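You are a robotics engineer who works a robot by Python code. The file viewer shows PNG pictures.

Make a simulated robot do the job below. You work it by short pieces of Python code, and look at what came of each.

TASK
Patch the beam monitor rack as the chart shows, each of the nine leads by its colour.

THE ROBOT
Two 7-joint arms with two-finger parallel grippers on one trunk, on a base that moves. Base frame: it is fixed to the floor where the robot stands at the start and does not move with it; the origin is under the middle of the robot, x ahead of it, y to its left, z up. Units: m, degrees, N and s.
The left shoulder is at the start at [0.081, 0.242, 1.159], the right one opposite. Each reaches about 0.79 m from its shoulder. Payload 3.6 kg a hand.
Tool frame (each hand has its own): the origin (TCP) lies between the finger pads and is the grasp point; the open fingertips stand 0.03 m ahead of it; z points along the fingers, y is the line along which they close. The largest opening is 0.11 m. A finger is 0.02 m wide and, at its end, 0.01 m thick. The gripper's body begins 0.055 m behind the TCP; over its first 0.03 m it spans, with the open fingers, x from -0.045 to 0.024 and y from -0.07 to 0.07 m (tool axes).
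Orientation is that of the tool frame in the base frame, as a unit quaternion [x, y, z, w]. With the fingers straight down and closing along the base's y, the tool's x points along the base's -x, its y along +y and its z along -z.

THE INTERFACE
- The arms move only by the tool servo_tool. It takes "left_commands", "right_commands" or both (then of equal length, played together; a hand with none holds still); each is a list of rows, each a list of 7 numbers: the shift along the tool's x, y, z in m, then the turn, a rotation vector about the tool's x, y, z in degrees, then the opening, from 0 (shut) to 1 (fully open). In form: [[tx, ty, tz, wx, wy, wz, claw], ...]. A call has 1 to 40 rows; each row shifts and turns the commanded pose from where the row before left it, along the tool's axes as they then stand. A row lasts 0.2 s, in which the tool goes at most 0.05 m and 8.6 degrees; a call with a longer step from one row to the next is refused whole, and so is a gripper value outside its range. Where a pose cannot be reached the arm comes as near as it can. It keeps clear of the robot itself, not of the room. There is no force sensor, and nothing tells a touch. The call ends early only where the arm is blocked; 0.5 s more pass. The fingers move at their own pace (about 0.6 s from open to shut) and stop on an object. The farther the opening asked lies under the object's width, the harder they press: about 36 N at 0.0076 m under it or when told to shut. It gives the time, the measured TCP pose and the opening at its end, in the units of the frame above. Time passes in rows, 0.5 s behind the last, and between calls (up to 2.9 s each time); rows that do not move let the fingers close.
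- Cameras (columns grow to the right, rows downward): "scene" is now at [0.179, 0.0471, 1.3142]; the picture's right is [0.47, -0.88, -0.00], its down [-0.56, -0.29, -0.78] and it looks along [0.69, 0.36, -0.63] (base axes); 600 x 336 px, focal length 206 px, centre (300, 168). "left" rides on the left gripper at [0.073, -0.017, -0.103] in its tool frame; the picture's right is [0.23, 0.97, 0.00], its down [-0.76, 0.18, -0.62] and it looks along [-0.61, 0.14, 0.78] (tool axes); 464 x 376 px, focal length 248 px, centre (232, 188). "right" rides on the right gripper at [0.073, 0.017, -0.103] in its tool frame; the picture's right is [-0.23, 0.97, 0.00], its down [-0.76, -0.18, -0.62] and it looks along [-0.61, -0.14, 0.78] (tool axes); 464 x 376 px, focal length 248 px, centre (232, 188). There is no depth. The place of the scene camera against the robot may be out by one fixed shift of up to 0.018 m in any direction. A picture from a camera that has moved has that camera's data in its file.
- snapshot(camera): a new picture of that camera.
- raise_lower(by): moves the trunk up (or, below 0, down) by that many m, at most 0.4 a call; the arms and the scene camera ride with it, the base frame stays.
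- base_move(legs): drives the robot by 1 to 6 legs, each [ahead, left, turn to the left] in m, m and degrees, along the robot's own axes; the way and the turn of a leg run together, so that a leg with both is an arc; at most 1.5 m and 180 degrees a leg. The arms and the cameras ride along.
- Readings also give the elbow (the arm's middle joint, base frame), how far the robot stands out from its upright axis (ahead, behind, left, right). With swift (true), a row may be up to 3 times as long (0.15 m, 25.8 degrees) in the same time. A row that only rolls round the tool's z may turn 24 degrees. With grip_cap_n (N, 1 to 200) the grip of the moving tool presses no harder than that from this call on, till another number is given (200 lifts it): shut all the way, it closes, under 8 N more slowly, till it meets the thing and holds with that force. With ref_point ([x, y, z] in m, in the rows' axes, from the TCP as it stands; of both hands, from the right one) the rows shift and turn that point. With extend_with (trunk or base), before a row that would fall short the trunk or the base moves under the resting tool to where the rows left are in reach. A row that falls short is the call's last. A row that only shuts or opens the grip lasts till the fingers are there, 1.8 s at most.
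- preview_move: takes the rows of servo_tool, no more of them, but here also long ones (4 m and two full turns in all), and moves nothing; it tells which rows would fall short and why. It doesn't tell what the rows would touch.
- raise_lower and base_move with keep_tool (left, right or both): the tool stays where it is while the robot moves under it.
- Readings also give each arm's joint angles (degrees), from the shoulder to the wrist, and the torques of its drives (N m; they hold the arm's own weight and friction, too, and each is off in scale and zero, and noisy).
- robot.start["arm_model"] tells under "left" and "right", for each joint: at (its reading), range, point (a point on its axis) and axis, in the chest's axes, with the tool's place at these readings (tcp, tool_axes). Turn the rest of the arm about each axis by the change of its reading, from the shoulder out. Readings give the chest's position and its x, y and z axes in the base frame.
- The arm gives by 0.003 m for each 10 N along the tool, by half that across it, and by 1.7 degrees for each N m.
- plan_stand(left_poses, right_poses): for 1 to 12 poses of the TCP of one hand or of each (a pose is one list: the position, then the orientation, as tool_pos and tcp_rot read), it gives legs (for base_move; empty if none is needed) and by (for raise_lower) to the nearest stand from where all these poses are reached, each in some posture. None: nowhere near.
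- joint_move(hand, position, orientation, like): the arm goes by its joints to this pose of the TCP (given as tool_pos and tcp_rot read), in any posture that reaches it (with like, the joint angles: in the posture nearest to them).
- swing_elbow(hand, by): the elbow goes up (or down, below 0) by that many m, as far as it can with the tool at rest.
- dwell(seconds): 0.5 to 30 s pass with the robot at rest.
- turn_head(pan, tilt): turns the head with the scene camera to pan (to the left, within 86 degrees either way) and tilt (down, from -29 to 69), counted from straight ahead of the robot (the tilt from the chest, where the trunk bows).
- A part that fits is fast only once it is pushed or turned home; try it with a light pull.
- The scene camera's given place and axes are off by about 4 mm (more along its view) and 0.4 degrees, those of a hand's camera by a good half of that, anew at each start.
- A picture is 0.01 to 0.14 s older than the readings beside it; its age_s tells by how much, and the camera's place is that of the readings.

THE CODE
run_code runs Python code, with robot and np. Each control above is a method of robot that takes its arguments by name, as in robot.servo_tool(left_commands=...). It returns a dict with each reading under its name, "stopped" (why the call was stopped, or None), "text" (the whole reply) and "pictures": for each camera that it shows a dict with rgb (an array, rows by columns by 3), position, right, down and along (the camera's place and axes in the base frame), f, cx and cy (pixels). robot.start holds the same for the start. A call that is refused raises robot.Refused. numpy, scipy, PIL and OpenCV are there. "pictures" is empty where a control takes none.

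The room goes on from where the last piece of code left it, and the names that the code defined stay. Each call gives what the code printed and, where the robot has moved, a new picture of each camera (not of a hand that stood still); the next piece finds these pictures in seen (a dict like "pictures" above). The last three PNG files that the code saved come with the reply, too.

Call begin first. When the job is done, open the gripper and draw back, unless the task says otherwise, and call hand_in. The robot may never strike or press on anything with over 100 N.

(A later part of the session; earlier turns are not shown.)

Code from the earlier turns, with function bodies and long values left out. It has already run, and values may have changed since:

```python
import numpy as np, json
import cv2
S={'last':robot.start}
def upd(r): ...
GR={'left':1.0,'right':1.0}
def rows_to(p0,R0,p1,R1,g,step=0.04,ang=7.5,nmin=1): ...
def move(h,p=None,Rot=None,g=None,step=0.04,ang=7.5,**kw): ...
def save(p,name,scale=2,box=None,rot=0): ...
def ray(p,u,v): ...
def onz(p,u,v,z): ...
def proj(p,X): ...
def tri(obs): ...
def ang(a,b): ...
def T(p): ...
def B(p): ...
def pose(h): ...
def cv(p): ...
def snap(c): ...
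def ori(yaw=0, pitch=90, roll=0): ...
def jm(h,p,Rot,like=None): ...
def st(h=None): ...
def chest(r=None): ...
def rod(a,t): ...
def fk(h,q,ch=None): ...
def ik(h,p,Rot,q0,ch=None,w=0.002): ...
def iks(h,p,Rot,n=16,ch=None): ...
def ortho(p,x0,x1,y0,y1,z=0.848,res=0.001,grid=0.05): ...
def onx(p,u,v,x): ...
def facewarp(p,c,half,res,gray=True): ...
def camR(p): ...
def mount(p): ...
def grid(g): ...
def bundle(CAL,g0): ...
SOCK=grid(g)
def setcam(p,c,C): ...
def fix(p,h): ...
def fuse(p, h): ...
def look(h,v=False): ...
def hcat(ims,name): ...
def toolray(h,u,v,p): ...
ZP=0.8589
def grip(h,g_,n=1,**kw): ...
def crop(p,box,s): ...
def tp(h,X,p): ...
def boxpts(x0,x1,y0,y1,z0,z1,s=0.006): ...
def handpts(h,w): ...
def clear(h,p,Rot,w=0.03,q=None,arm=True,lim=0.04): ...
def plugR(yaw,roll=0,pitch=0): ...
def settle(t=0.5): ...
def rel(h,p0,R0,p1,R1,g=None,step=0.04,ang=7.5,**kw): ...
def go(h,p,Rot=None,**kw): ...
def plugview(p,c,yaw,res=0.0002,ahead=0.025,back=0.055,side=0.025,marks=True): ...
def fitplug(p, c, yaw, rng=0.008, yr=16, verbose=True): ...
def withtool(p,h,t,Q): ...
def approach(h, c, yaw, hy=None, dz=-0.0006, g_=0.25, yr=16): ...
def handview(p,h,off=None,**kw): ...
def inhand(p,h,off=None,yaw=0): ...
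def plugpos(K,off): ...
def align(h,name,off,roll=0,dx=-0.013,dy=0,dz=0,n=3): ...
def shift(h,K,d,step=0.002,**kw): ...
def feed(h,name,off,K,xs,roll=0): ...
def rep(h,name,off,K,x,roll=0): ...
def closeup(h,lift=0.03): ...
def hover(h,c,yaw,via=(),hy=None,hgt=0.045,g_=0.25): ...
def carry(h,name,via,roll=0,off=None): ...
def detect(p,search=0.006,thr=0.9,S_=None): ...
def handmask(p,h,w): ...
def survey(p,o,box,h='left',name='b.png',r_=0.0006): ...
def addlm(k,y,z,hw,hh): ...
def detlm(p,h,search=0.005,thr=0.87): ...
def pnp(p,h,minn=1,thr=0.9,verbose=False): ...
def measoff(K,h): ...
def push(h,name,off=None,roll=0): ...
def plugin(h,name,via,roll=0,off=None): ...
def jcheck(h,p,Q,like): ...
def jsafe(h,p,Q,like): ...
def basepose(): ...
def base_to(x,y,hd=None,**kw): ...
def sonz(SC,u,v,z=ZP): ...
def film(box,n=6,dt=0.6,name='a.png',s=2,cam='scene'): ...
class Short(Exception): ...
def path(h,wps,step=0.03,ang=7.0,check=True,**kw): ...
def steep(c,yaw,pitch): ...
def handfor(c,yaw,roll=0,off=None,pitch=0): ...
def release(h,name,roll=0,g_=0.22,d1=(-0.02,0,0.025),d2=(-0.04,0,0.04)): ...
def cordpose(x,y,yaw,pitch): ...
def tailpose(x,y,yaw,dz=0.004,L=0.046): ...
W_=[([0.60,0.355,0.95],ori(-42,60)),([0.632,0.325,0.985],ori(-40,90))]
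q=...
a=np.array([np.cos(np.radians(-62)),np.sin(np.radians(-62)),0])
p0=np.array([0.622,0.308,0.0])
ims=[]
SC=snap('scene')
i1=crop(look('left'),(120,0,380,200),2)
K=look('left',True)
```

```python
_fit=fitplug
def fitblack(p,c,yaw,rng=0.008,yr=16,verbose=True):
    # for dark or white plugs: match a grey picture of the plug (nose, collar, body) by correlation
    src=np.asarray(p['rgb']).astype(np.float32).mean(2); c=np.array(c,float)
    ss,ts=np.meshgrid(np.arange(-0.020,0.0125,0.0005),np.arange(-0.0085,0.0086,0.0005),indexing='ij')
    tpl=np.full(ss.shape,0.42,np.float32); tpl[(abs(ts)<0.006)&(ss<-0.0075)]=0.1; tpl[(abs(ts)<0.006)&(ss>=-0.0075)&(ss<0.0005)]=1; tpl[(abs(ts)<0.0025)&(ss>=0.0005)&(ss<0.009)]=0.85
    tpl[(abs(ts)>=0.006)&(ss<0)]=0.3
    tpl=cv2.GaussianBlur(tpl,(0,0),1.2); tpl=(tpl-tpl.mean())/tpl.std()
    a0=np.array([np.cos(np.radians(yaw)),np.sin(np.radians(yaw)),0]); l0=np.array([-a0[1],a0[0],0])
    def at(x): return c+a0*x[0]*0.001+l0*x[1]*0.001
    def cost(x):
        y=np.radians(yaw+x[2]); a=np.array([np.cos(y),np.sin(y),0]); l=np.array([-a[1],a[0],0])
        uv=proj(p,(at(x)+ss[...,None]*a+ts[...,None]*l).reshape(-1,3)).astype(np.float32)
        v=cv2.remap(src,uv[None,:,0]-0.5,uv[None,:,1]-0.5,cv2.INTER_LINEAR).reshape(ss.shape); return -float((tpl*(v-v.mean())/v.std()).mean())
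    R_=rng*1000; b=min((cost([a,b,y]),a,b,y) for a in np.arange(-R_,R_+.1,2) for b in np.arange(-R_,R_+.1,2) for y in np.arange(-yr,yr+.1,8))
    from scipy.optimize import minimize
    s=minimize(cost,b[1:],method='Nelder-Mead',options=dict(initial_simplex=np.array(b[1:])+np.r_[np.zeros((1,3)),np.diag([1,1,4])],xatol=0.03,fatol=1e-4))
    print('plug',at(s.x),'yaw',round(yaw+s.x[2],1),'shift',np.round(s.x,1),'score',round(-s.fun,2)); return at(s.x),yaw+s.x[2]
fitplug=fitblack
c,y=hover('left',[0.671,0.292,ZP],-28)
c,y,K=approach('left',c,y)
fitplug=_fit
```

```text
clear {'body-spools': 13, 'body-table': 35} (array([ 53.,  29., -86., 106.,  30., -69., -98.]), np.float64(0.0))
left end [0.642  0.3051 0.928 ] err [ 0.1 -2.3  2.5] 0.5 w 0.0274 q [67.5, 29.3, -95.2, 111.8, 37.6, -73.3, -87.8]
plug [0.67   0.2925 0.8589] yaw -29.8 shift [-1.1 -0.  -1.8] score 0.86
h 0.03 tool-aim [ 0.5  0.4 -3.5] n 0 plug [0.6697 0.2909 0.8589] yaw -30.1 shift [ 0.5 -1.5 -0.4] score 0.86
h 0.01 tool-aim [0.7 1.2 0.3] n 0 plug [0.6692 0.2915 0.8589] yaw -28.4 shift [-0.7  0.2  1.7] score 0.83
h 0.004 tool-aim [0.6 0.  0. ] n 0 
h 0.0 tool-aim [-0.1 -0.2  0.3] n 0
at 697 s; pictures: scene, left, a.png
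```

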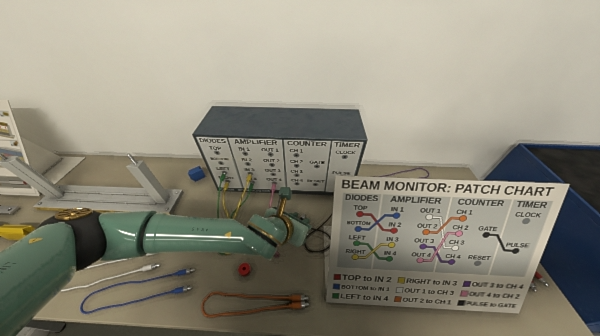

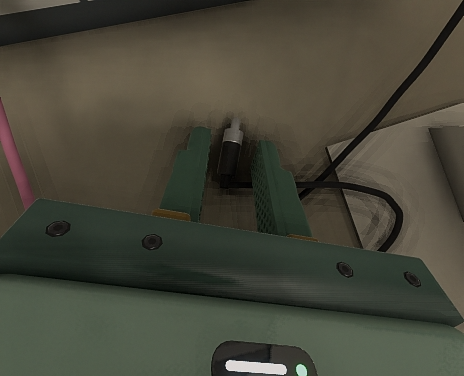

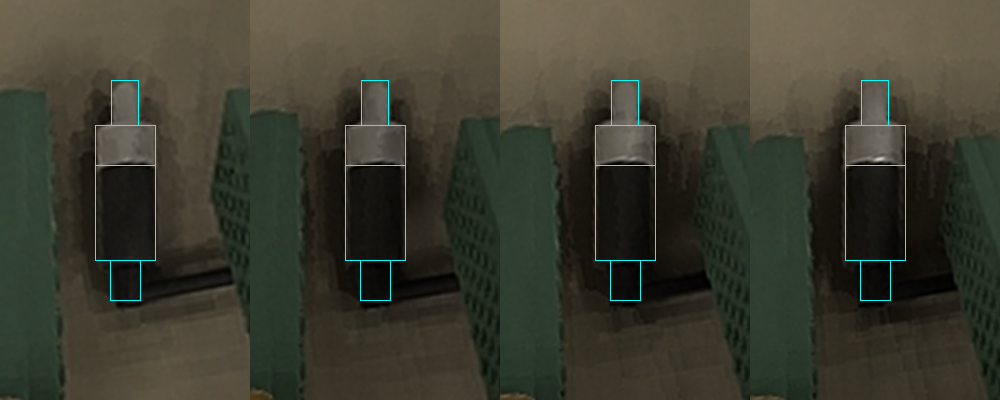

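```python
K=closeup('left'); off=measoff(K,'left'); ROLL=-45
W_=[([0.65,0.31,0.99],ori(-20,45)),handfor([0.71,0.285,1.0],0,ROLL,off=off),handfor(SOCK['GATE']+[-0.022,0,0],0,ROLL,off=off)]
q=None
for p,Q in W_: q=clear('left',p,Q,q=q,w=0.012)
assert S['last']['left_width']>0.009
path('left',W_,step=0.012,ang=5); settle(); K=align('left','GATE',off,ROLL); off2=measoff(K,'left')
if abs(off2[0]-off[0])<0.001:
    K,ok=push('left','GATE',off,ROLL)
```

```text
width 0.0105 grasp z 0.8812243597064524 0.8801243597064523
in-hand shift mm 2.0 edge 0.235
clear {'body-chart': 40} (array([ 63.,  28., -80., 117.,  49., -93., -86.]), np.float64(0.0))
clear {} (array([ 49.,  31., -64., 116.,  34., -66., -64.]), np.float64(0.0))
clear {'fing-rack': 28, 'body-chart': 35} (array([ 51.,  25., -66., 107.,  32., -62., -66.]), np.float64(0.0))
left end [0.6988 0.2757 1.0027] err [-1.   0.7  1.3] 0.5 w 0.0105 q [58.1, 27.8, -74.4, 107.7, 30.6, -59.7, -57.2]
aligned [-13.11  -0.47  -0.73] n 22 ang 0.08
in-hand shift mm 2.1 edge 0.193
seat -0.26 pull moved 0.12
-10.0>(-10.0 -0.2 -0.5)n20 -8.0>(-8.6 0.3 -0.1)n21 -6.0>(-8.0 0.3 0.1)n22 -4.0>(-6.8 0.1 0.2)n22 -2.0>(-5.6 -0.0 0.3)n23 0.0>(-4.7 -0.0 0.3)n24 2.0>(-2.1 0.1 0.5)n22 4.0>(-0.7 0.1 0.5)n20 6.0>(-0.3 0.2 0.5)n19 8.0>(-0.3 0.1 0.5)n19 -0.3>(-0.3 0.1 0.5)n22 -2.1>(-0.4 0.1 0.5)n21 2.3>(-0.4 0.2 0.5)n22 0.0>(-0.4 0.1 0.5)n22
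GATE OK
at 726 s; pictures: scene, left, b.png, a.png
```

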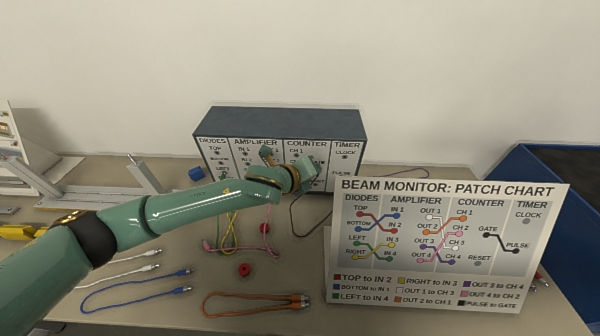

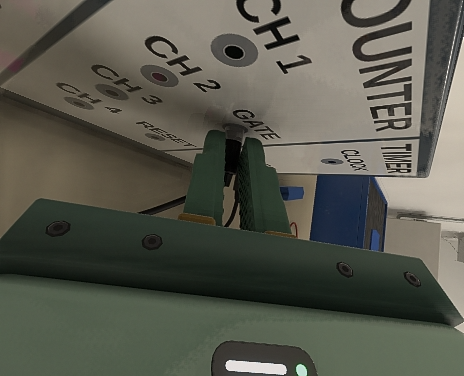

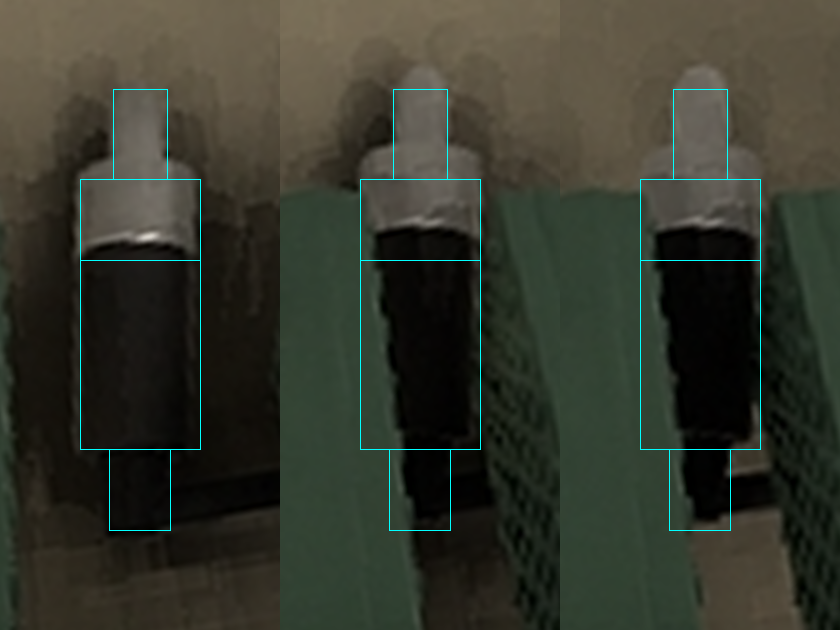

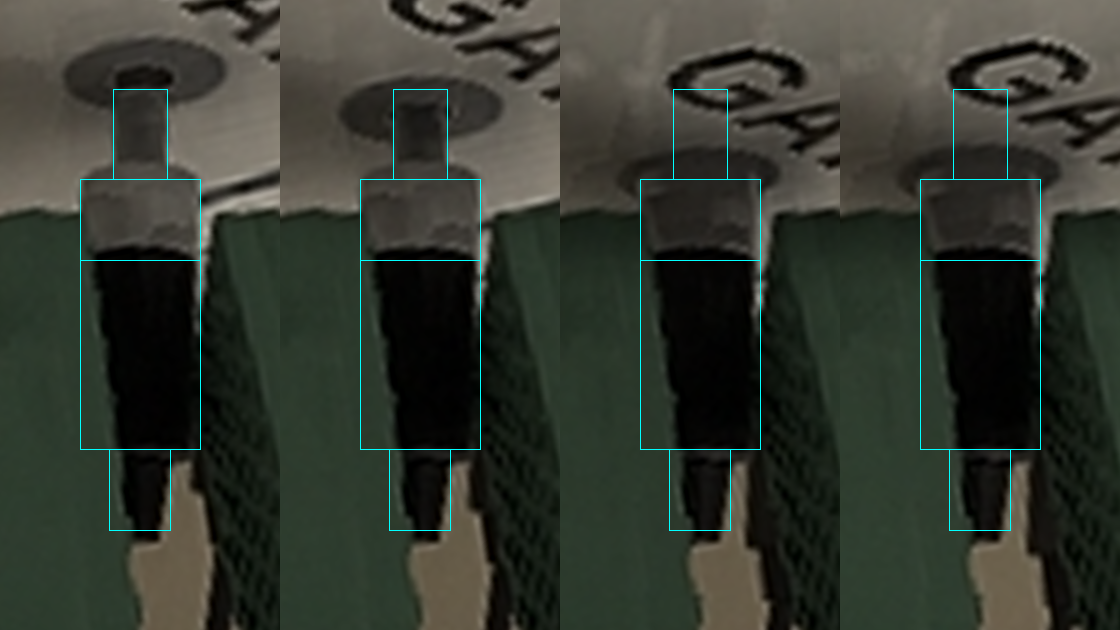

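```python
K=release('left','GATE',ROLL,d1=(-0.012,0,0.03),d2=(-0.025,0,0.05))
GR['left']=1.0
path('left',[([0.62,0.40,1.10],ori(-10,35))]); settle(); K=look('left',True); save(K,'a.png',2.5,box=(0,0,464,260))
```

```text
left end [0.6196 0.4004 1.0983] err [-0.4  0.4 -1.7] 0.4 w 0.1099 q [76.9, 44.1, -81.8, 139.8, 57.3, -107.9, -65.0]
pnp n 13 39 dt [-0.2  0.7 -0.1] dr [-0.04  0.15 -0.05] med 0.03
at 734 s; pictures: scene, left, b.png, a.png
```

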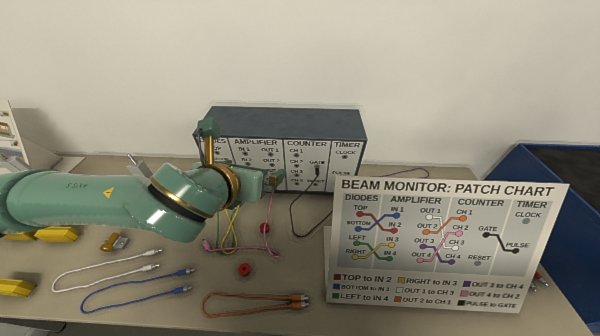

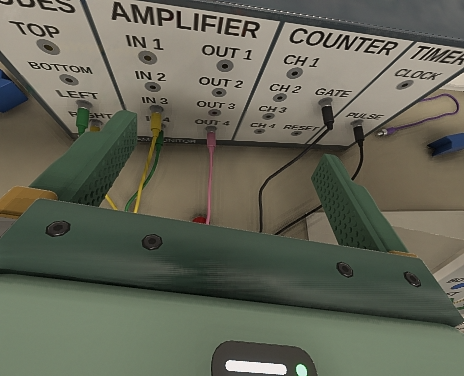

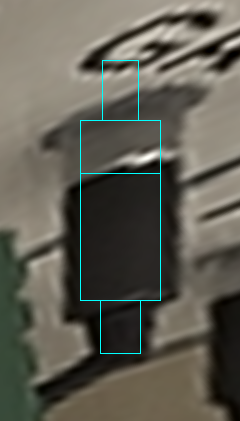

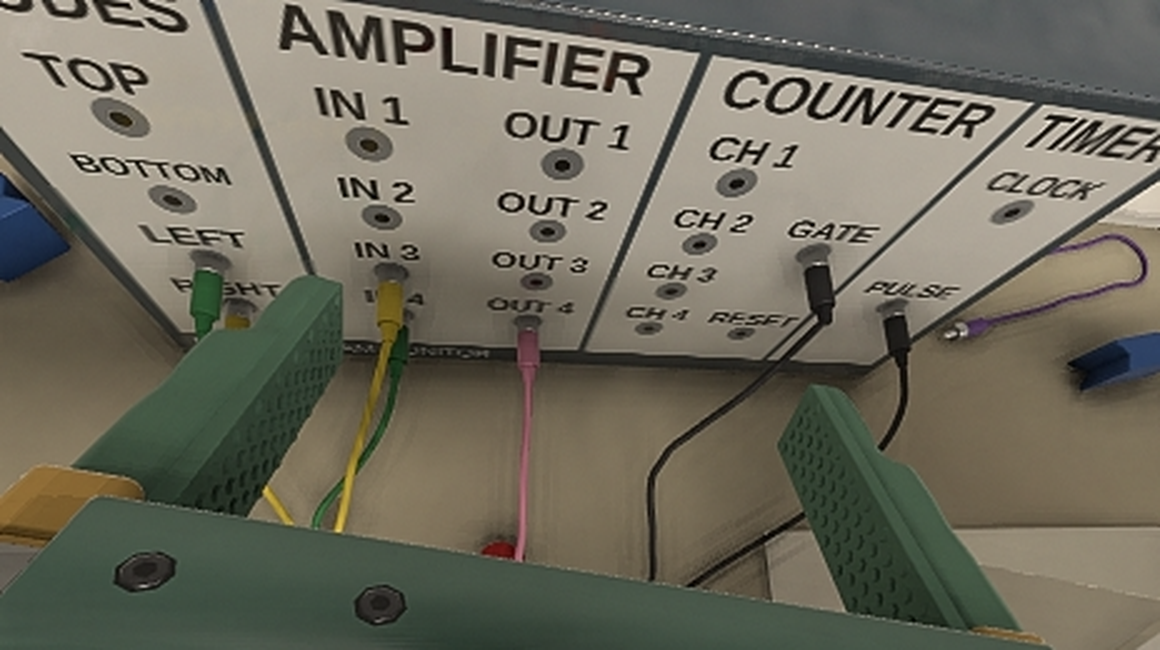

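```python
path('left',[([0.60,0.50,1.20],ori(0,55)),([0.58,0.60,1.27],ori(0,65))])
upd(robot.raise_lower(by=0.06)); base_to(0.18,0.04,30); upd(robot.turn_head(pan=-30,tilt=40)); st()
p,Q=cordpose(0.878,-0.156,15,58); q=clear('right',p,Q,q=[50,61,-75,73,76,-50,-132])
GR['right']=0.5
path('right',[([0.78,-0.17,1.20],ori(15,58)),(p+[-0.02,0,0.12],Q)]); settle(); K=look('right'); ortho(K,0.74,0.93,-0.22,0.12,0.854,0.0005).save('a.png')
```

```text
left end [0.5787 0.6003 1.2721] err [-1.3  0.3  2.1] 0.6 w 0.1099 q [111.8, 69.7, -69.1, 121.7, 140.6, -128.6, -82.4]
base (array([0.1802, 0.0373]), 29.200000000000003) took 3.4 [0.453, 0.306, 0.592, 0.616]
left [0.3807 0.5174 1.332 ] z [ 0.3663  0.2056 -0.9075] w 0.1099 q [105.7, 67.4, -64.9, 118.9, 140.3, -131.3, -81.9] elbow [0.0864 0.5779 1.3578]
right [ 0.7585 -0.1504  1.3401] z [ 0.5016  0.2813 -0.8181] w 0.0294 q [71.0, 82.4, -28.1, 113.4, 126.6, -119.4, -112.3] elbow [ 0.5363 -0.3936  1.3153]
base [0.1802 0.0373] 29.200000000000003 chest [0.2014 0.0459 1.3135] [0.453, 0.306, 0.592, 0.617] [-0.427, 0.336]
clear {'fing-wall': 26, 'fing-brick': 33, 'body-brick': 10, 'cam-wall': 8} (array([  51.,   63.,  -81.,   75.,   60.,  -36., -122.]), np.float64(0.0))
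right end [ 0.8458 -0.1563  1.0034] err [-3.3  2.1  1.7] 0.2 w 0.0552 q [37.8, 74.5, -50.8, 97.5, 69.1, -60.5, -119.6]
at 746 s; pictures: scene, right, left, a.png
```

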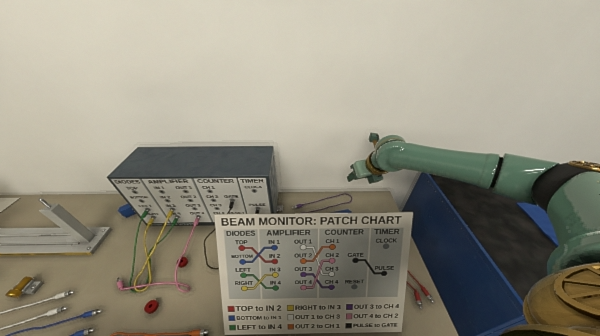

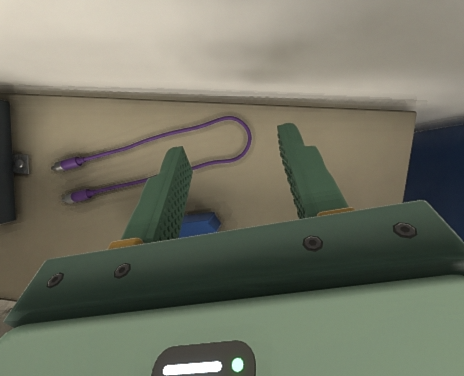

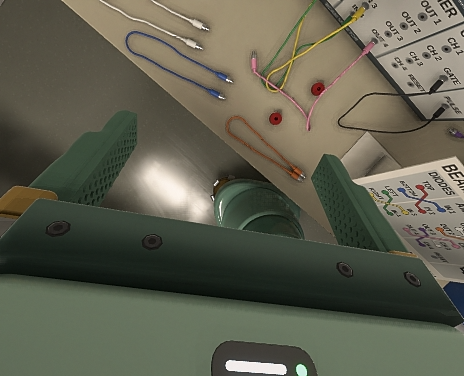

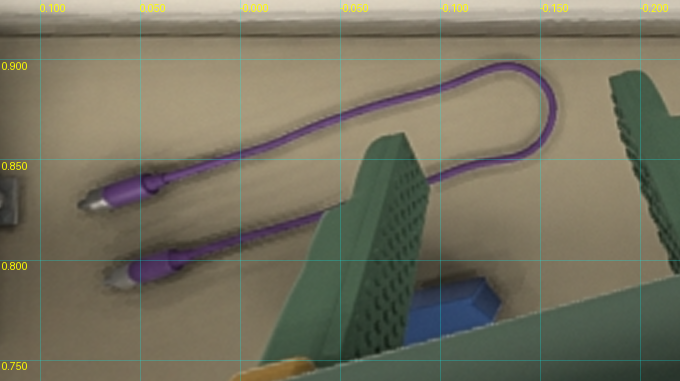

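```python
p,Q=cordpose(0.878,-0.156,10,56); clear('right',p,Q,w=0.02); GR['right']=0.17
path('right',[(p+[0,0,0.03],Q)],step=0.015); settle(); K=look('right'); i1=crop(K,(140,40,340,220),2)
rel('right',*K['tool'],p,Q,step=0.007); settle(); print(grip('right',0.01,3)); K=look('right'); i2=crop(K,(140,40,340,220),2)
assert S['last']['right_width']>0.0015
path('right',[(p+[-0.005,0.005,0.05],None),([0.845,-0.12,0.99],None)],step=0.008); settle(); K=look('right'); hcat([i1,i2],'a.png')
```

```text
clear {'fing-wall': 29, 'fing-brick': 33, 'body-brick': 7, 'cam-wall': 13, 'fore-chart': 31} (array([  38.,   61.,  -63.,   77.,   52.,  -43., -116.]), np.float64(0.0))
right end [ 0.8706 -0.1579  0.9118] err [ 2.8 -0.1  0.4] 0.2 w 0.0183 q [36.2, 63.2, -55.6, 81.1, 55.1, -49.5, -117.3]
0.0023
right end [ 0.8463 -0.1191  0.9926] err [1.3 0.9 2.6] 0.2 w 0.0023 q [40.3, 68.6, -53.4, 98.4, 60.7, -66.3, -105.7]
at 755 s; pictures: scene, right, a.png
```

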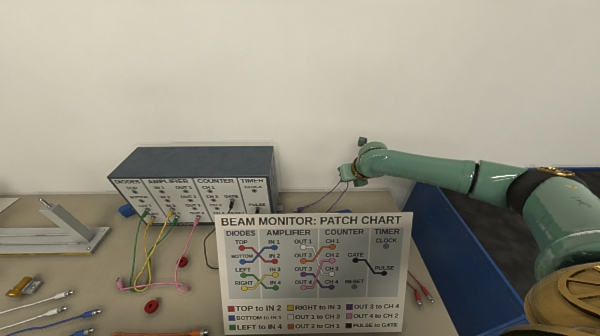

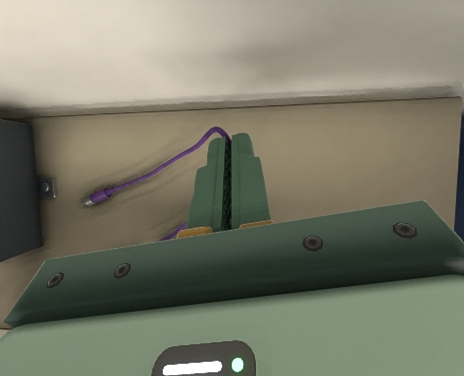

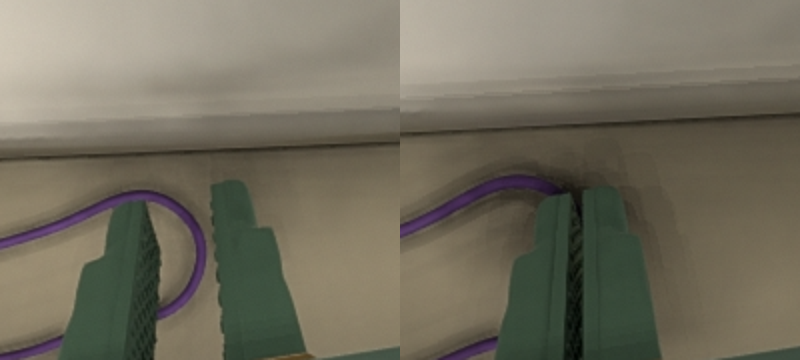

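```python
W_=[([0.83,-0.05,1.07],ori(10,58)),([0.815,0.0,1.115],ori(10,60)),([0.81,0.015,1.17],ori(10,60)),([0.79,0.02,1.30],ori(10,62)),([0.74,0.03,1.45],ori(10,62))]
q=None
for p,Q in W_[:3]: q=clear('right',p,Q,q=q,w=0.004)
path('right',W_,step=0.008); settle(2); SC=snap('scene'); st('right')
```

```text
clear {} (array([ 53.,  62., -54., 105.,  73., -91., -95.]), np.float64(0.0))
clear {} (array([  69.,   57.,  -64.,  106.,   84., -102.,  -85.]), np.float64(0.0))
clear {} (array([  80.,   56.,  -69.,  106.,   93., -109.,  -81.]), np.float64(0.0))
right end [0.7398 0.0288 1.4475] err [-0.2 -1.2 -2.5] 0.3 w 0.0022 q [129.8, 43.1, -84.0, 88.9, 145.3, -140.9, -63.1]
right [0.7398 0.0289 1.4473] z [ 0.4577  0.0794 -0.8855] w 0.0022 q [129.7, 43.1, -83.9, 88.9, 145.3, -140.9, -63.1] elbow [ 0.6038 -0.2275  1.4605]
at 772 s; pictures: scene, right
```

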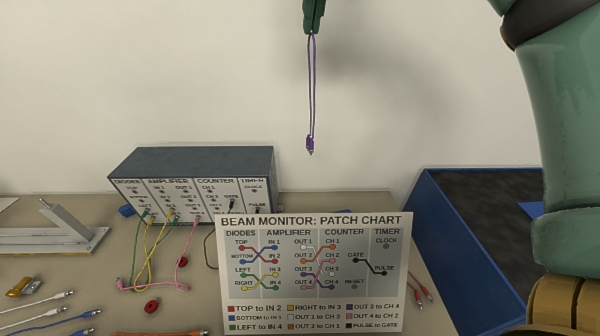

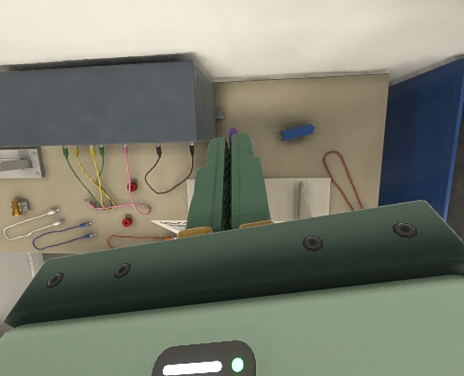

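```python
path('right',[([0.70,0.08,1.45],ori(5,58))],step=0.008)
base_to(0.15,0.43,None,keep_tool='right')
path('right',[([0.60,0.33,1.44],ori(-10,60))],step=0.008,ang=3)
base_to(0.13,0.60,0,keep_tool='right'); upd(robot.turn_head(pan=-25,tilt=45))
W_=[([0.57,0.34,1.30],ori(-40,75)),([0.56,0.33,1.22],ori(-110,85)),([0.555,0.32,1.19],ori(-180,85))]
q=None
for p,Q in W_: q=clear('right',p,Q,q=q,w=0.004)
path('right',W_,step=0.008,ang=3); settle(2); SC=snap('scene'); save(SC,'a.png',3,box=(240,100,420,300))
```

```text
right end [0.6991 0.0817 1.4474] err [-0.9  1.7 -2.6] 0.5 w 0.0022 q [133.5, 35.8, -88.3, 93.0, 143.7, -137.2, -50.8]
  !! cut short: leg 1
base (array([0.1572, 0.3714]), 28.799999999999997) took 7.2 [0.453, 0.309, 0.592, 0.605]
right end [0.5986 0.3283 1.4399] err [-1.4 -1.7 -0.1] 0.5 w 0.0022 q [156.2, 43.3, -106.6, 110.8, 161.6, -135.6, -32.3]
  !! cut short: leg 1
base (array([0.1481, 0.452 ]), 29.0) took 2.5 [0.453, 0.304, 0.591, 0.559]
clear {} (array([ 145.,   62., -111.,  129.,  162., -133.,    1.]), np.float64(0.0))
clear {} (array([ 123.,   72., -101.,  133.,  154., -126.,   64.]), np.float64(0.0))
clear {} (array([ 112.,   79.,  -95.,  135.,  148., -120.,  127.]), np.float64(0.0))
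right end [0.556  0.321  1.1903] err [1.  1.  0.3] 0.3 w 0.0021 q [144.1, 75.5, -129.2, 134.4, 145.6, -109.5, 119.0]
at 815 s; pictures: scene, right, left, a.png
```

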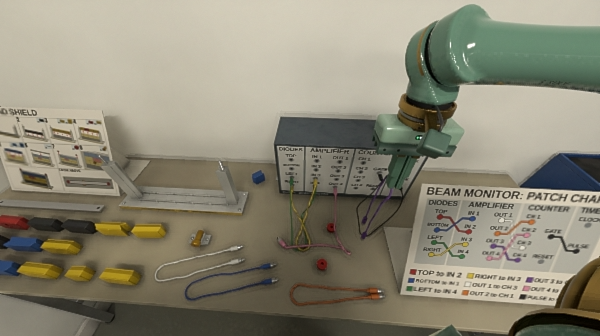

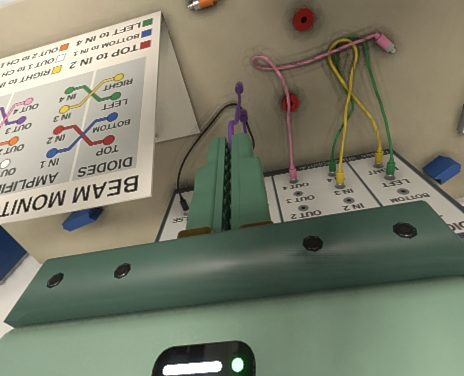

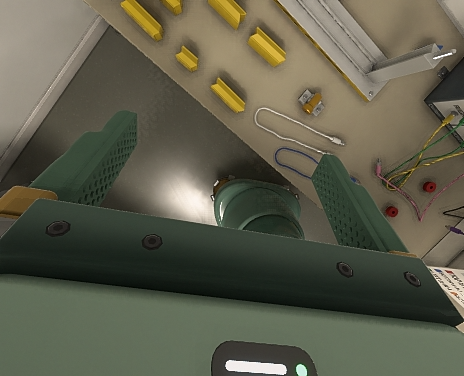

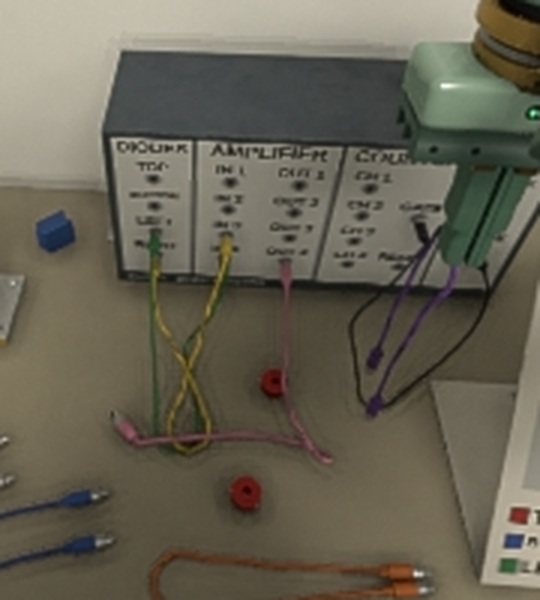

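```python
base_to(0.108,0.455,None); settle(2)
W_=[([0.515,0.315,1.135],ori(-180,85)),([0.52,0.35,1.11],ori(-180,85)),([0.535,0.42,1.06],ori(-185,85)),([0.55,0.49,0.99],ori(-187,80)),([0.555,0.525,0.925],ori(-188,75))]
q=None
for p,Q in W_: q=clear('right',p,Q,q=q,w=0.02)
ims=[]
path('right',W_[:1],step=0.005,ang=2); settle(); ims.append(crop(snap('scene'),(270,170,420,310),3))
path('right',W_[1:3],step=0.006,ang=2); settle(); ims.append(crop(snap('scene'),(270,170,420,310),3))
hcat(ims,'a.png')
```

```text
base (array([0.106, 0.448]), 29.0) took 3.3 [0.454, 0.313, 0.591, 0.609]
clear {} (array([  94.,   81.,  -87.,  137.,  135., -114.,  122.]), np.float64(0.0))
clear {} (array([  93.,   74.,  -92.,  134.,  128., -108.,  123.]), np.float64(0.0))
clear {} (array([  87.,   59.,  -94.,  123.,  117., -100.,  129.]), np.float64(0.0))
clear {} (array([ 74.,  44., -89., 104., 113., -96., 125.]), np.float64(0.0))
clear {'fore-chart': 26, 'upper-chart': 22} (array([ 64.,  35., -84.,  88., 110., -94., 116.]), np.float64(0.0))
right end [0.5141 0.3159 1.1358] err [-0.9  0.9  0.8] 0.1 w 0.0017 q [126.6, 79.6, -123.0, 136.6, 131.6, -104.3, 116.6]
right end [0.5352 0.42   1.0573] err [ 0.2 -0.  -2.7] 0.2 w 0.0017 q [107.9, 54.3, -121.0, 123.0, 115.3, -81.1, 121.9]
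at 832 s; pictures: scene, right, left, a.png
```

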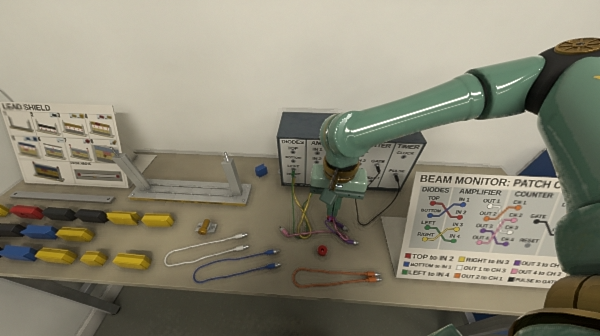

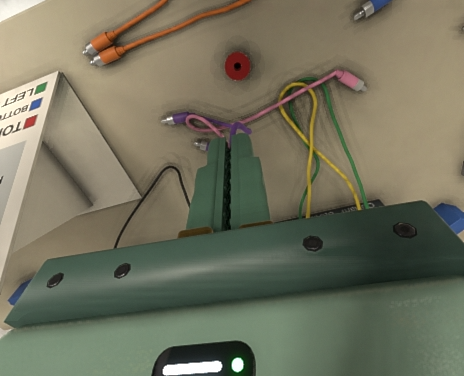

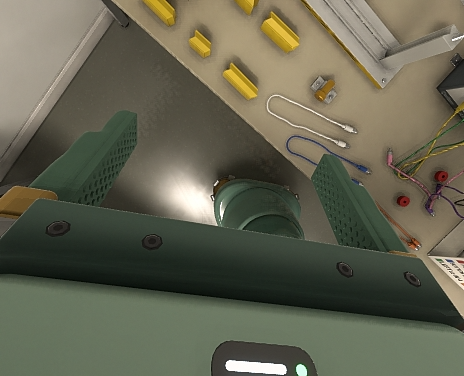

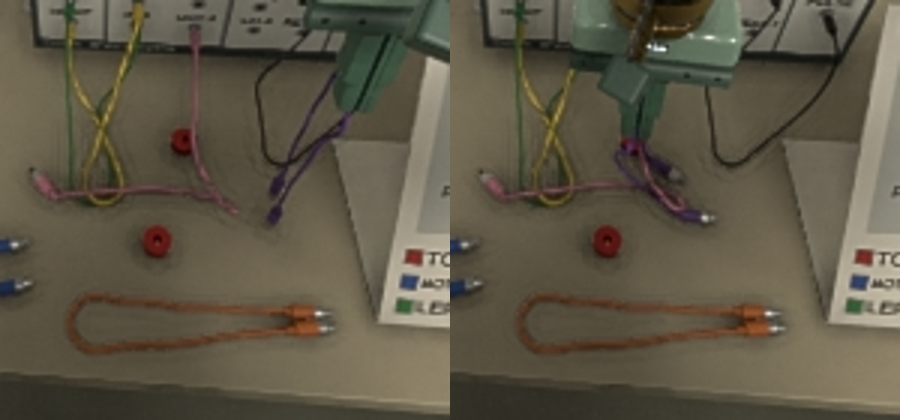

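```python
ims=[]
path('right',[([0.525,0.42,1.13],None),([0.515,0.41,1.20],ori(-180,85))],step=0.005,ang=2); settle(1); ims.append(crop(snap('scene'),(270,170,420,310),3))
path('right',[([0.49,0.35,1.21],ori(-170,85)),([0.505,0.275,1.18],ori(-160,85))],step=0.006,ang=2); settle(2); ims.append(crop(snap('scene'),(270,170,420,310),3))
hcat(ims,'a.png')
```

```text
right end [0.5152 0.4078 1.1997] err [ 0.2 -2.2 -0.3] 0.2 w 0.0018 q [129.9, 57.6, -116.6, 127.5, 143.8, -99.5, 123.3]
right end [0.505  0.2738 1.1811] err [ 0.  -1.2  1.1] 0.5 w 0.0019 q [135.1, 88.4, -118.5, 138.7, 148.5, -125.0, 104.0]
at 848 s; pictures: scene, right, a.png
```

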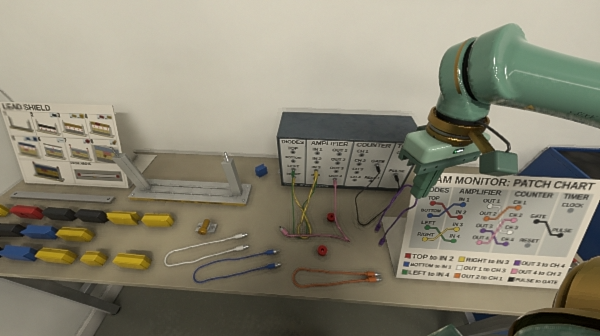

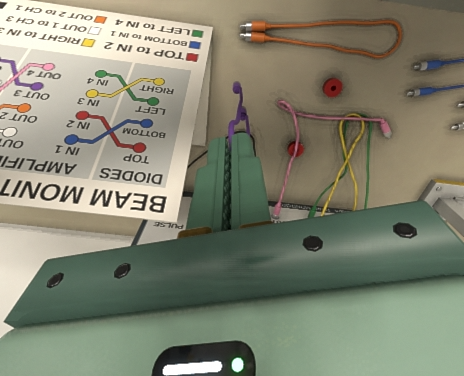

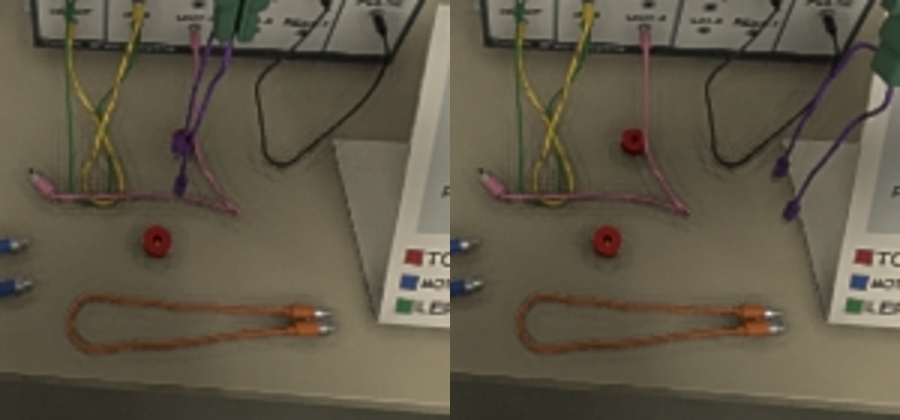

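```python
ims=[]
path('right',[([0.505,0.275,1.125],None),([0.49,0.305,1.10],None),([0.465,0.37,1.05],None)],step=0.005,ang=2); settle(); ims.append(crop(snap('scene'),(270,170,420,310),3))
W_=[([0.445,0.44,0.98],ori(-160,85)),([0.435,0.48,0.92],ori(-160,85))]
q=None
for p,Q in W_: q=clear('right',p,Q,q=q,w=0.02)
path('right',W_,step=0.006,ang=2); settle(); ims.append(crop(snap('scene'),(270,170,420,310),3))
hcat(ims,'a.png')
```

```text
right end [0.4647 0.3732 1.0491] err [-0.3  3.2 -0.9] 0.1 w 0.0019 q [107.5, 61.6, -124.2, 140.2, 106.8, -85.1, 110.5]
clear {} (array([  78.,   48., -105.,  130.,   97.,  -92.,  121.]), np.float64(0.0))
clear {'fore-chart': 25, 'upper-chart': 20} (array([ 60.,  39., -94., 118.,  90., -98., 121.]), np.float64(0.0))
right end [0.4321 0.4795 0.9197] err [-2.9 -0.5 -0.3] 0.3 w 0.002 q [83.7, 32.9, -121.6, 118.6, 88.5, -72.7, 121.1]
at 867 s; pictures: scene, right, a.png
```

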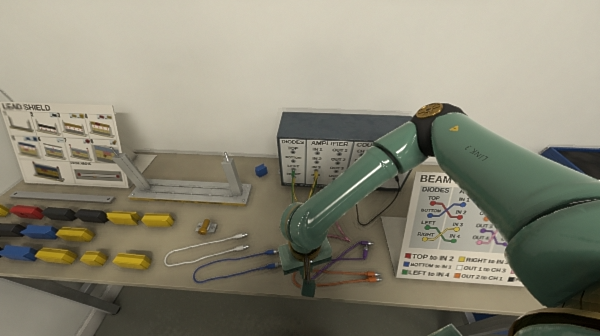

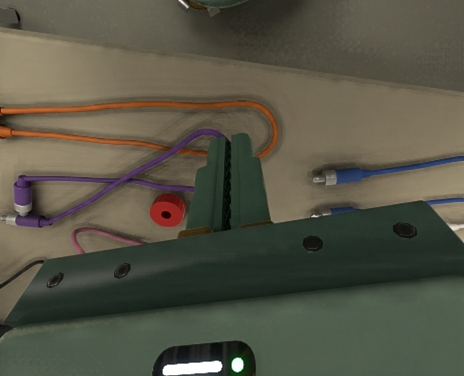

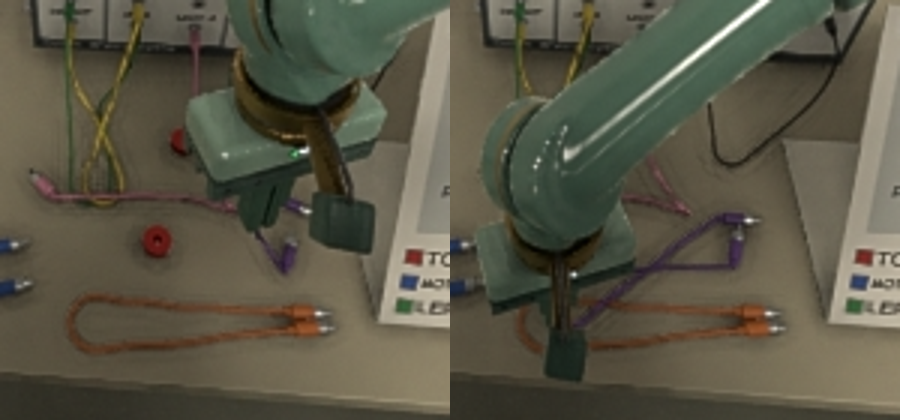

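```python
path('right',[([0.435,0.48,0.90],None)],step=0.006); grip('right',0.17,2); settle()
path('right',[([0.44,0.47,1.02],None),([0.52,0.36,1.22],ori(-90,80)),([0.60,0.25,1.32],ori(0,60)),([0.66,0.15,1.33],ori(20,55))]); st()
```

```text
right end [0.4393 0.4782 0.9016] err [ 4.3 -1.8  1.6] 0.0 w 0.002 q [81.2, 32.7, -121.9, 115.7, 86.4, -71.1, 119.2]
right end [0.6592 0.1516 1.331 ] err [-0.8  1.6  1. ] 0.4 w 0.0186 q [140.0, 100.9, -93.4, 114.5, 129.8, -124.1, -116.7]
left [0.3095 0.9337 1.3304] z [ 0.3691  0.2026 -0.9071] w 0.1099 q [105.6, 67.4, -64.8, 119.0, 140.2, -131.2, -81.9] elbow [0.0114 0.9942 1.3558]
right [0.6592 0.1516 1.331 ] z [ 0.5378  0.1962 -0.8199] w 0.0186 q [140.0, 100.9, -93.4, 114.5, 129.8, -124.1, -116.7] elbow [ 0.3916 -0.0213  1.2903]
base [0.1061 0.4481] 29.0 chest [0.1256 0.4637 1.3133] [0.453, 0.313, 0.592, 0.616] [-0.428, 0.335]
at 877 s; pictures: scene, right
```

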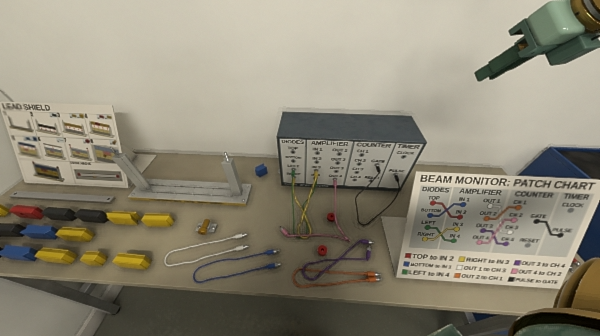

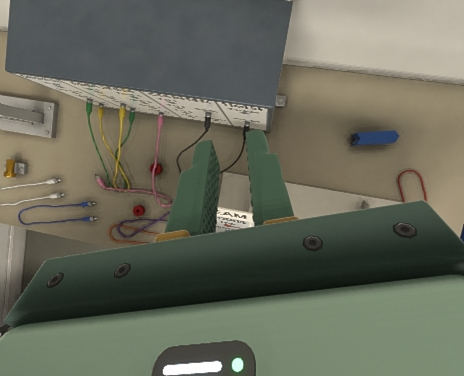

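```python
base_to(0.12,0.30,0); upd(robot.turn_head(pan=3,tilt=50)); upd(robot.raise_lower(by=-0.05)); st()
GR['left']=0.8
path('left',[([0.54,0.48,1.14],ori(-10,55)),([0.49,0.36,1.0],ori(-30,48))]); settle(); K=look('left'); ortho(K,0.40,0.62,0.22,0.50,ZP,0.0004).save('a.png')
```

```text
base (array([0.1206, 0.3083]), -0.8999999999999986) took 3.3 [0.453, 0.312, 0.592, 0.616]
left [0.535  0.6257 1.2825] z [ 0.4214 -0.0065 -0.9068] w 0.1099 q [104.4, 67.9, -60.5, 120.9, 142.6, -134.2, -78.8] elbow [0.317  0.8316 1.3005]
right [ 0.4494 -0.23    1.2733] z [ 0.5581 -0.0923 -0.8246] w 0.0186 q [87.2, 108.7, -50.7, 115.8, 127.7, -102.0, -128.8] elbow [ 0.0903 -0.2355  1.2914]
base [0.1205 0.3082] -0.8999999999999986 chest [0.1523 0.3065 1.2652] [0.454, 0.312, 0.593, 0.608] [-0.377, 0.386]
left end [0.4909 0.3608 0.997 ] err [ 0.9  0.8 -3. ] 0.4 w 0.088 q [57.1, 36.7, -83.1, 138.1, 50.1, -100.3, -83.7]
at 887 s; pictures: scene, right, left, a.png
```

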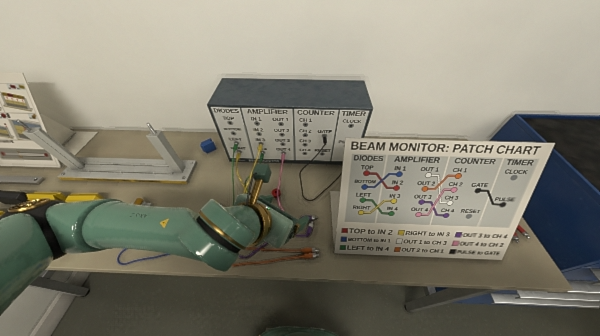

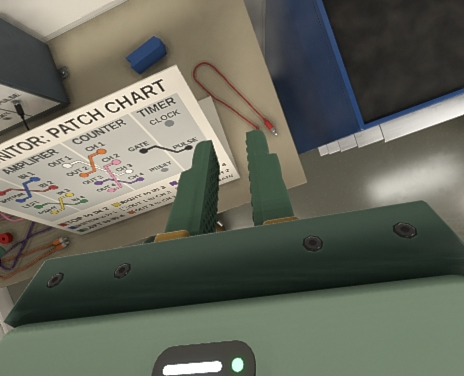

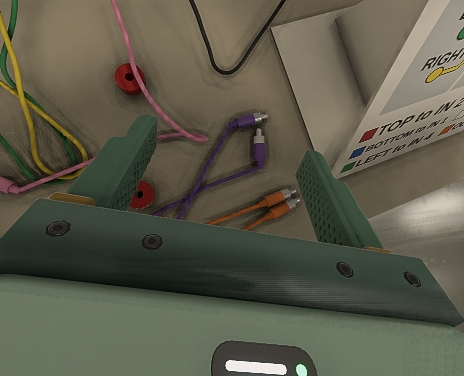

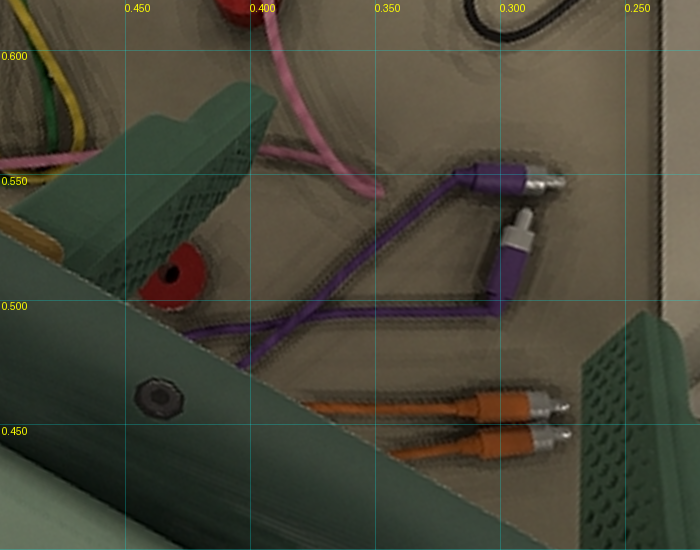

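```python
c2,y2=fitplug(K,[0.528,0.292,ZP],-15); c1,y1=fitplug(K,[0.547,0.281,ZP],-95)
c,y=hover('left',c2,y2,hy=-25,g_=0.22)
c,y,K=approach('left',c,y,hy=-22,g_=0.22)
```

```text
plug [0.5284 0.2923 0.8589] yaw -17.0 shift [ 0.3  1.  -2. ] score 0.28
plug [0.5474 0.2823 0.8589] yaw -94.4 shift [-1.3  0.1  0.6] score 0.26
clear {'fing-chart': 40, 'body-spools': 37, 'body-table': 35} (array([ 35.,  24., -80., 115.,  20., -87., -92.]), np.float64(0.0))
left end [0.5    0.3054 0.9264] err [ 1.5 -0.8  0.9] 0.4 w 0.0239 q [50.6, 24.7, -89.8, 122.1, 32.8, -96.4, -78.1]
plug [0.5263 0.2923 0.8589] yaw -19.1 shift [-1.9  0.1 -2.1] score 0.35
h 0.03 tool-aim [-1.3  0.4  0.6] n 0 plug [0.5268 0.2928 0.8589] yaw -18.3 shift [0.3 0.4 0.8] score 0.35
h 0.01 tool-aim [-0.3 -1.2 -0.7] n 0 plug [0.5279 0.2928 0.8589] yaw -17.7 shift [1.1 0.1 0.6] score 0.27
h 0.004 tool-aim [-0.1 -0.2 -0.4] n 0 
h 0.0 tool-aim [-0.1 -0.4  0.1] n 0
at 893 s; pictures: scene, left, a.png
```

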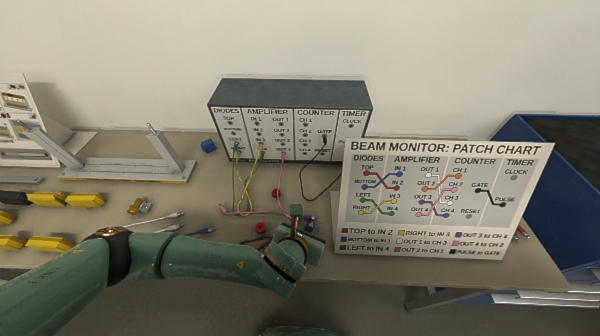

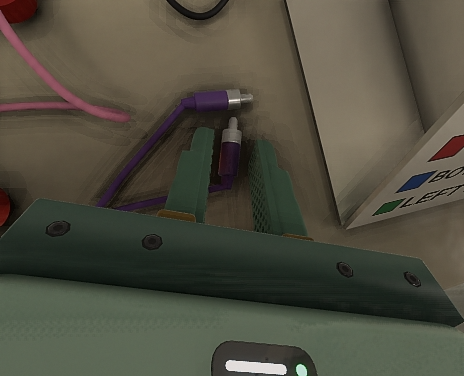

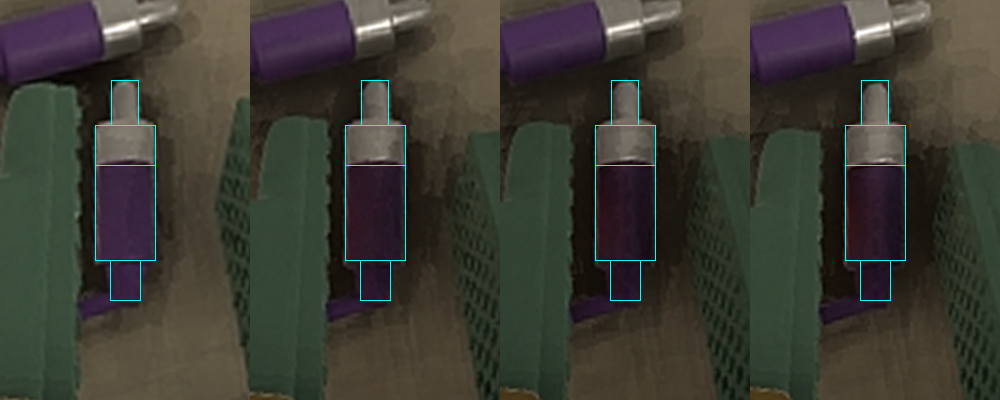

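```python
grip('left',0.14); print(grip('left',0,2))
p,Q=handfor([0.503,0.277,ZP],-72); clear('left',p,Q)
p0,Q0=pose('left')
path('left',[(p0+[-0.004,0,0.003],None),(p+[0,0,0.003],Q)],step=0.006,ang=4); settle(); K=look('left'); rel('left',*K['tool'],p,Q); grip('left',0.2,2); settle(); K=look('left'); K=shift('left',K,[0,0,0.05],step=0.015)
c,y=hover('left',c1,y1,hy=-88,g_=0.22)
```

```text
0.0104
clear {'body-spools': 25, 'body-table': 35} (array([  75.,   32., -116.,  111.,   31.,  -29., -127.]), np.float64(0.0))
left end [0.4925 0.308  0.8836] err [-0.3 -0.3  0.1] 0.6 w 0.0104 q [76.9, 31.4, -118.2, 111.6, 29.5, -28.0, -124.0]
clear {'body-spools': 13, 'body-table': 35} (array([  90.,   22., -132.,   93.,  -27.,    9.,  -85.]), np.float64(0.0))
left end [0.5467 0.3139 0.9235] err [ 0.5 -1.3 -2. ] 0.3 w 0.0242 q [102.8, 17.5, -142.7, 99.5, 38.2, 10.0, -139.8]
plug [0.5442 0.2821 0.8589] yaw -94.3 shift [ 0.4 -3.2  0.1] score 0.34
at 904 s; pictures: scene, left, a.png
```

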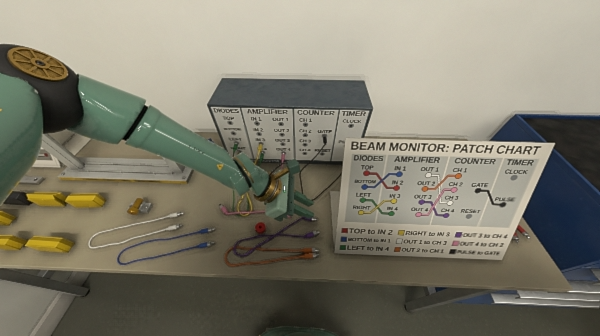

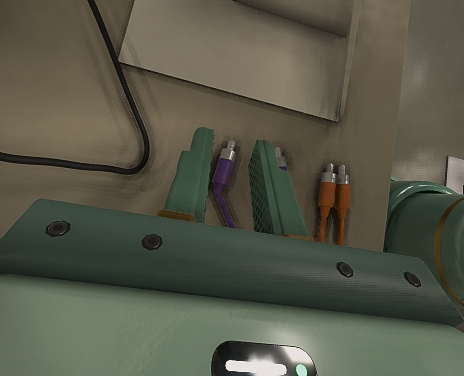

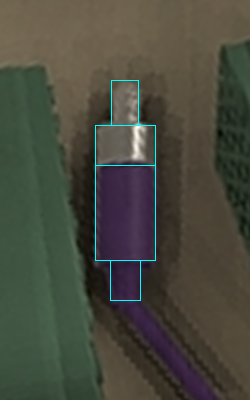

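```python
c,y,K=approach('left',c,y,hy=-90,g_=0.22)
K=closeup('left'); off=measoff(K,'left'); st('left')
```

```text
h 0.03 tool-aim [ 0.5 -0.4 -0.4] n 0 plug [0.5437 0.2832 0.8589] yaw -94.5 shift [-1.  -0.5 -0.2] score 0.35
h 0.01 tool-aim [-0.1 -1.1  1.5] n 0 plug [0.5444 0.2832 0.8589] yaw -95.0 shift [-0.1  0.9 -0.5] score 0.36
h 0.004 tool-aim [ 0.1 -0.1  0.3] n 0 
h 0.0 tool-aim [0.1 0.4 0.4] n 0 
width 0.0105 grasp z 0.8808059834669597 0.8820059834669598
in-hand shift mm 2.2 edge 0.149
left [0.5471 0.3177 0.912 ] z [-0.0075 -0.711  -0.7031] w 0.0105 q [101.7, 16.2, -144.2, 96.6, 33.6, 13.9, -138.8] elbow [0.4805 0.6182 1.2769]
at 912 s; pictures: scene, left, a.png, b.png
```

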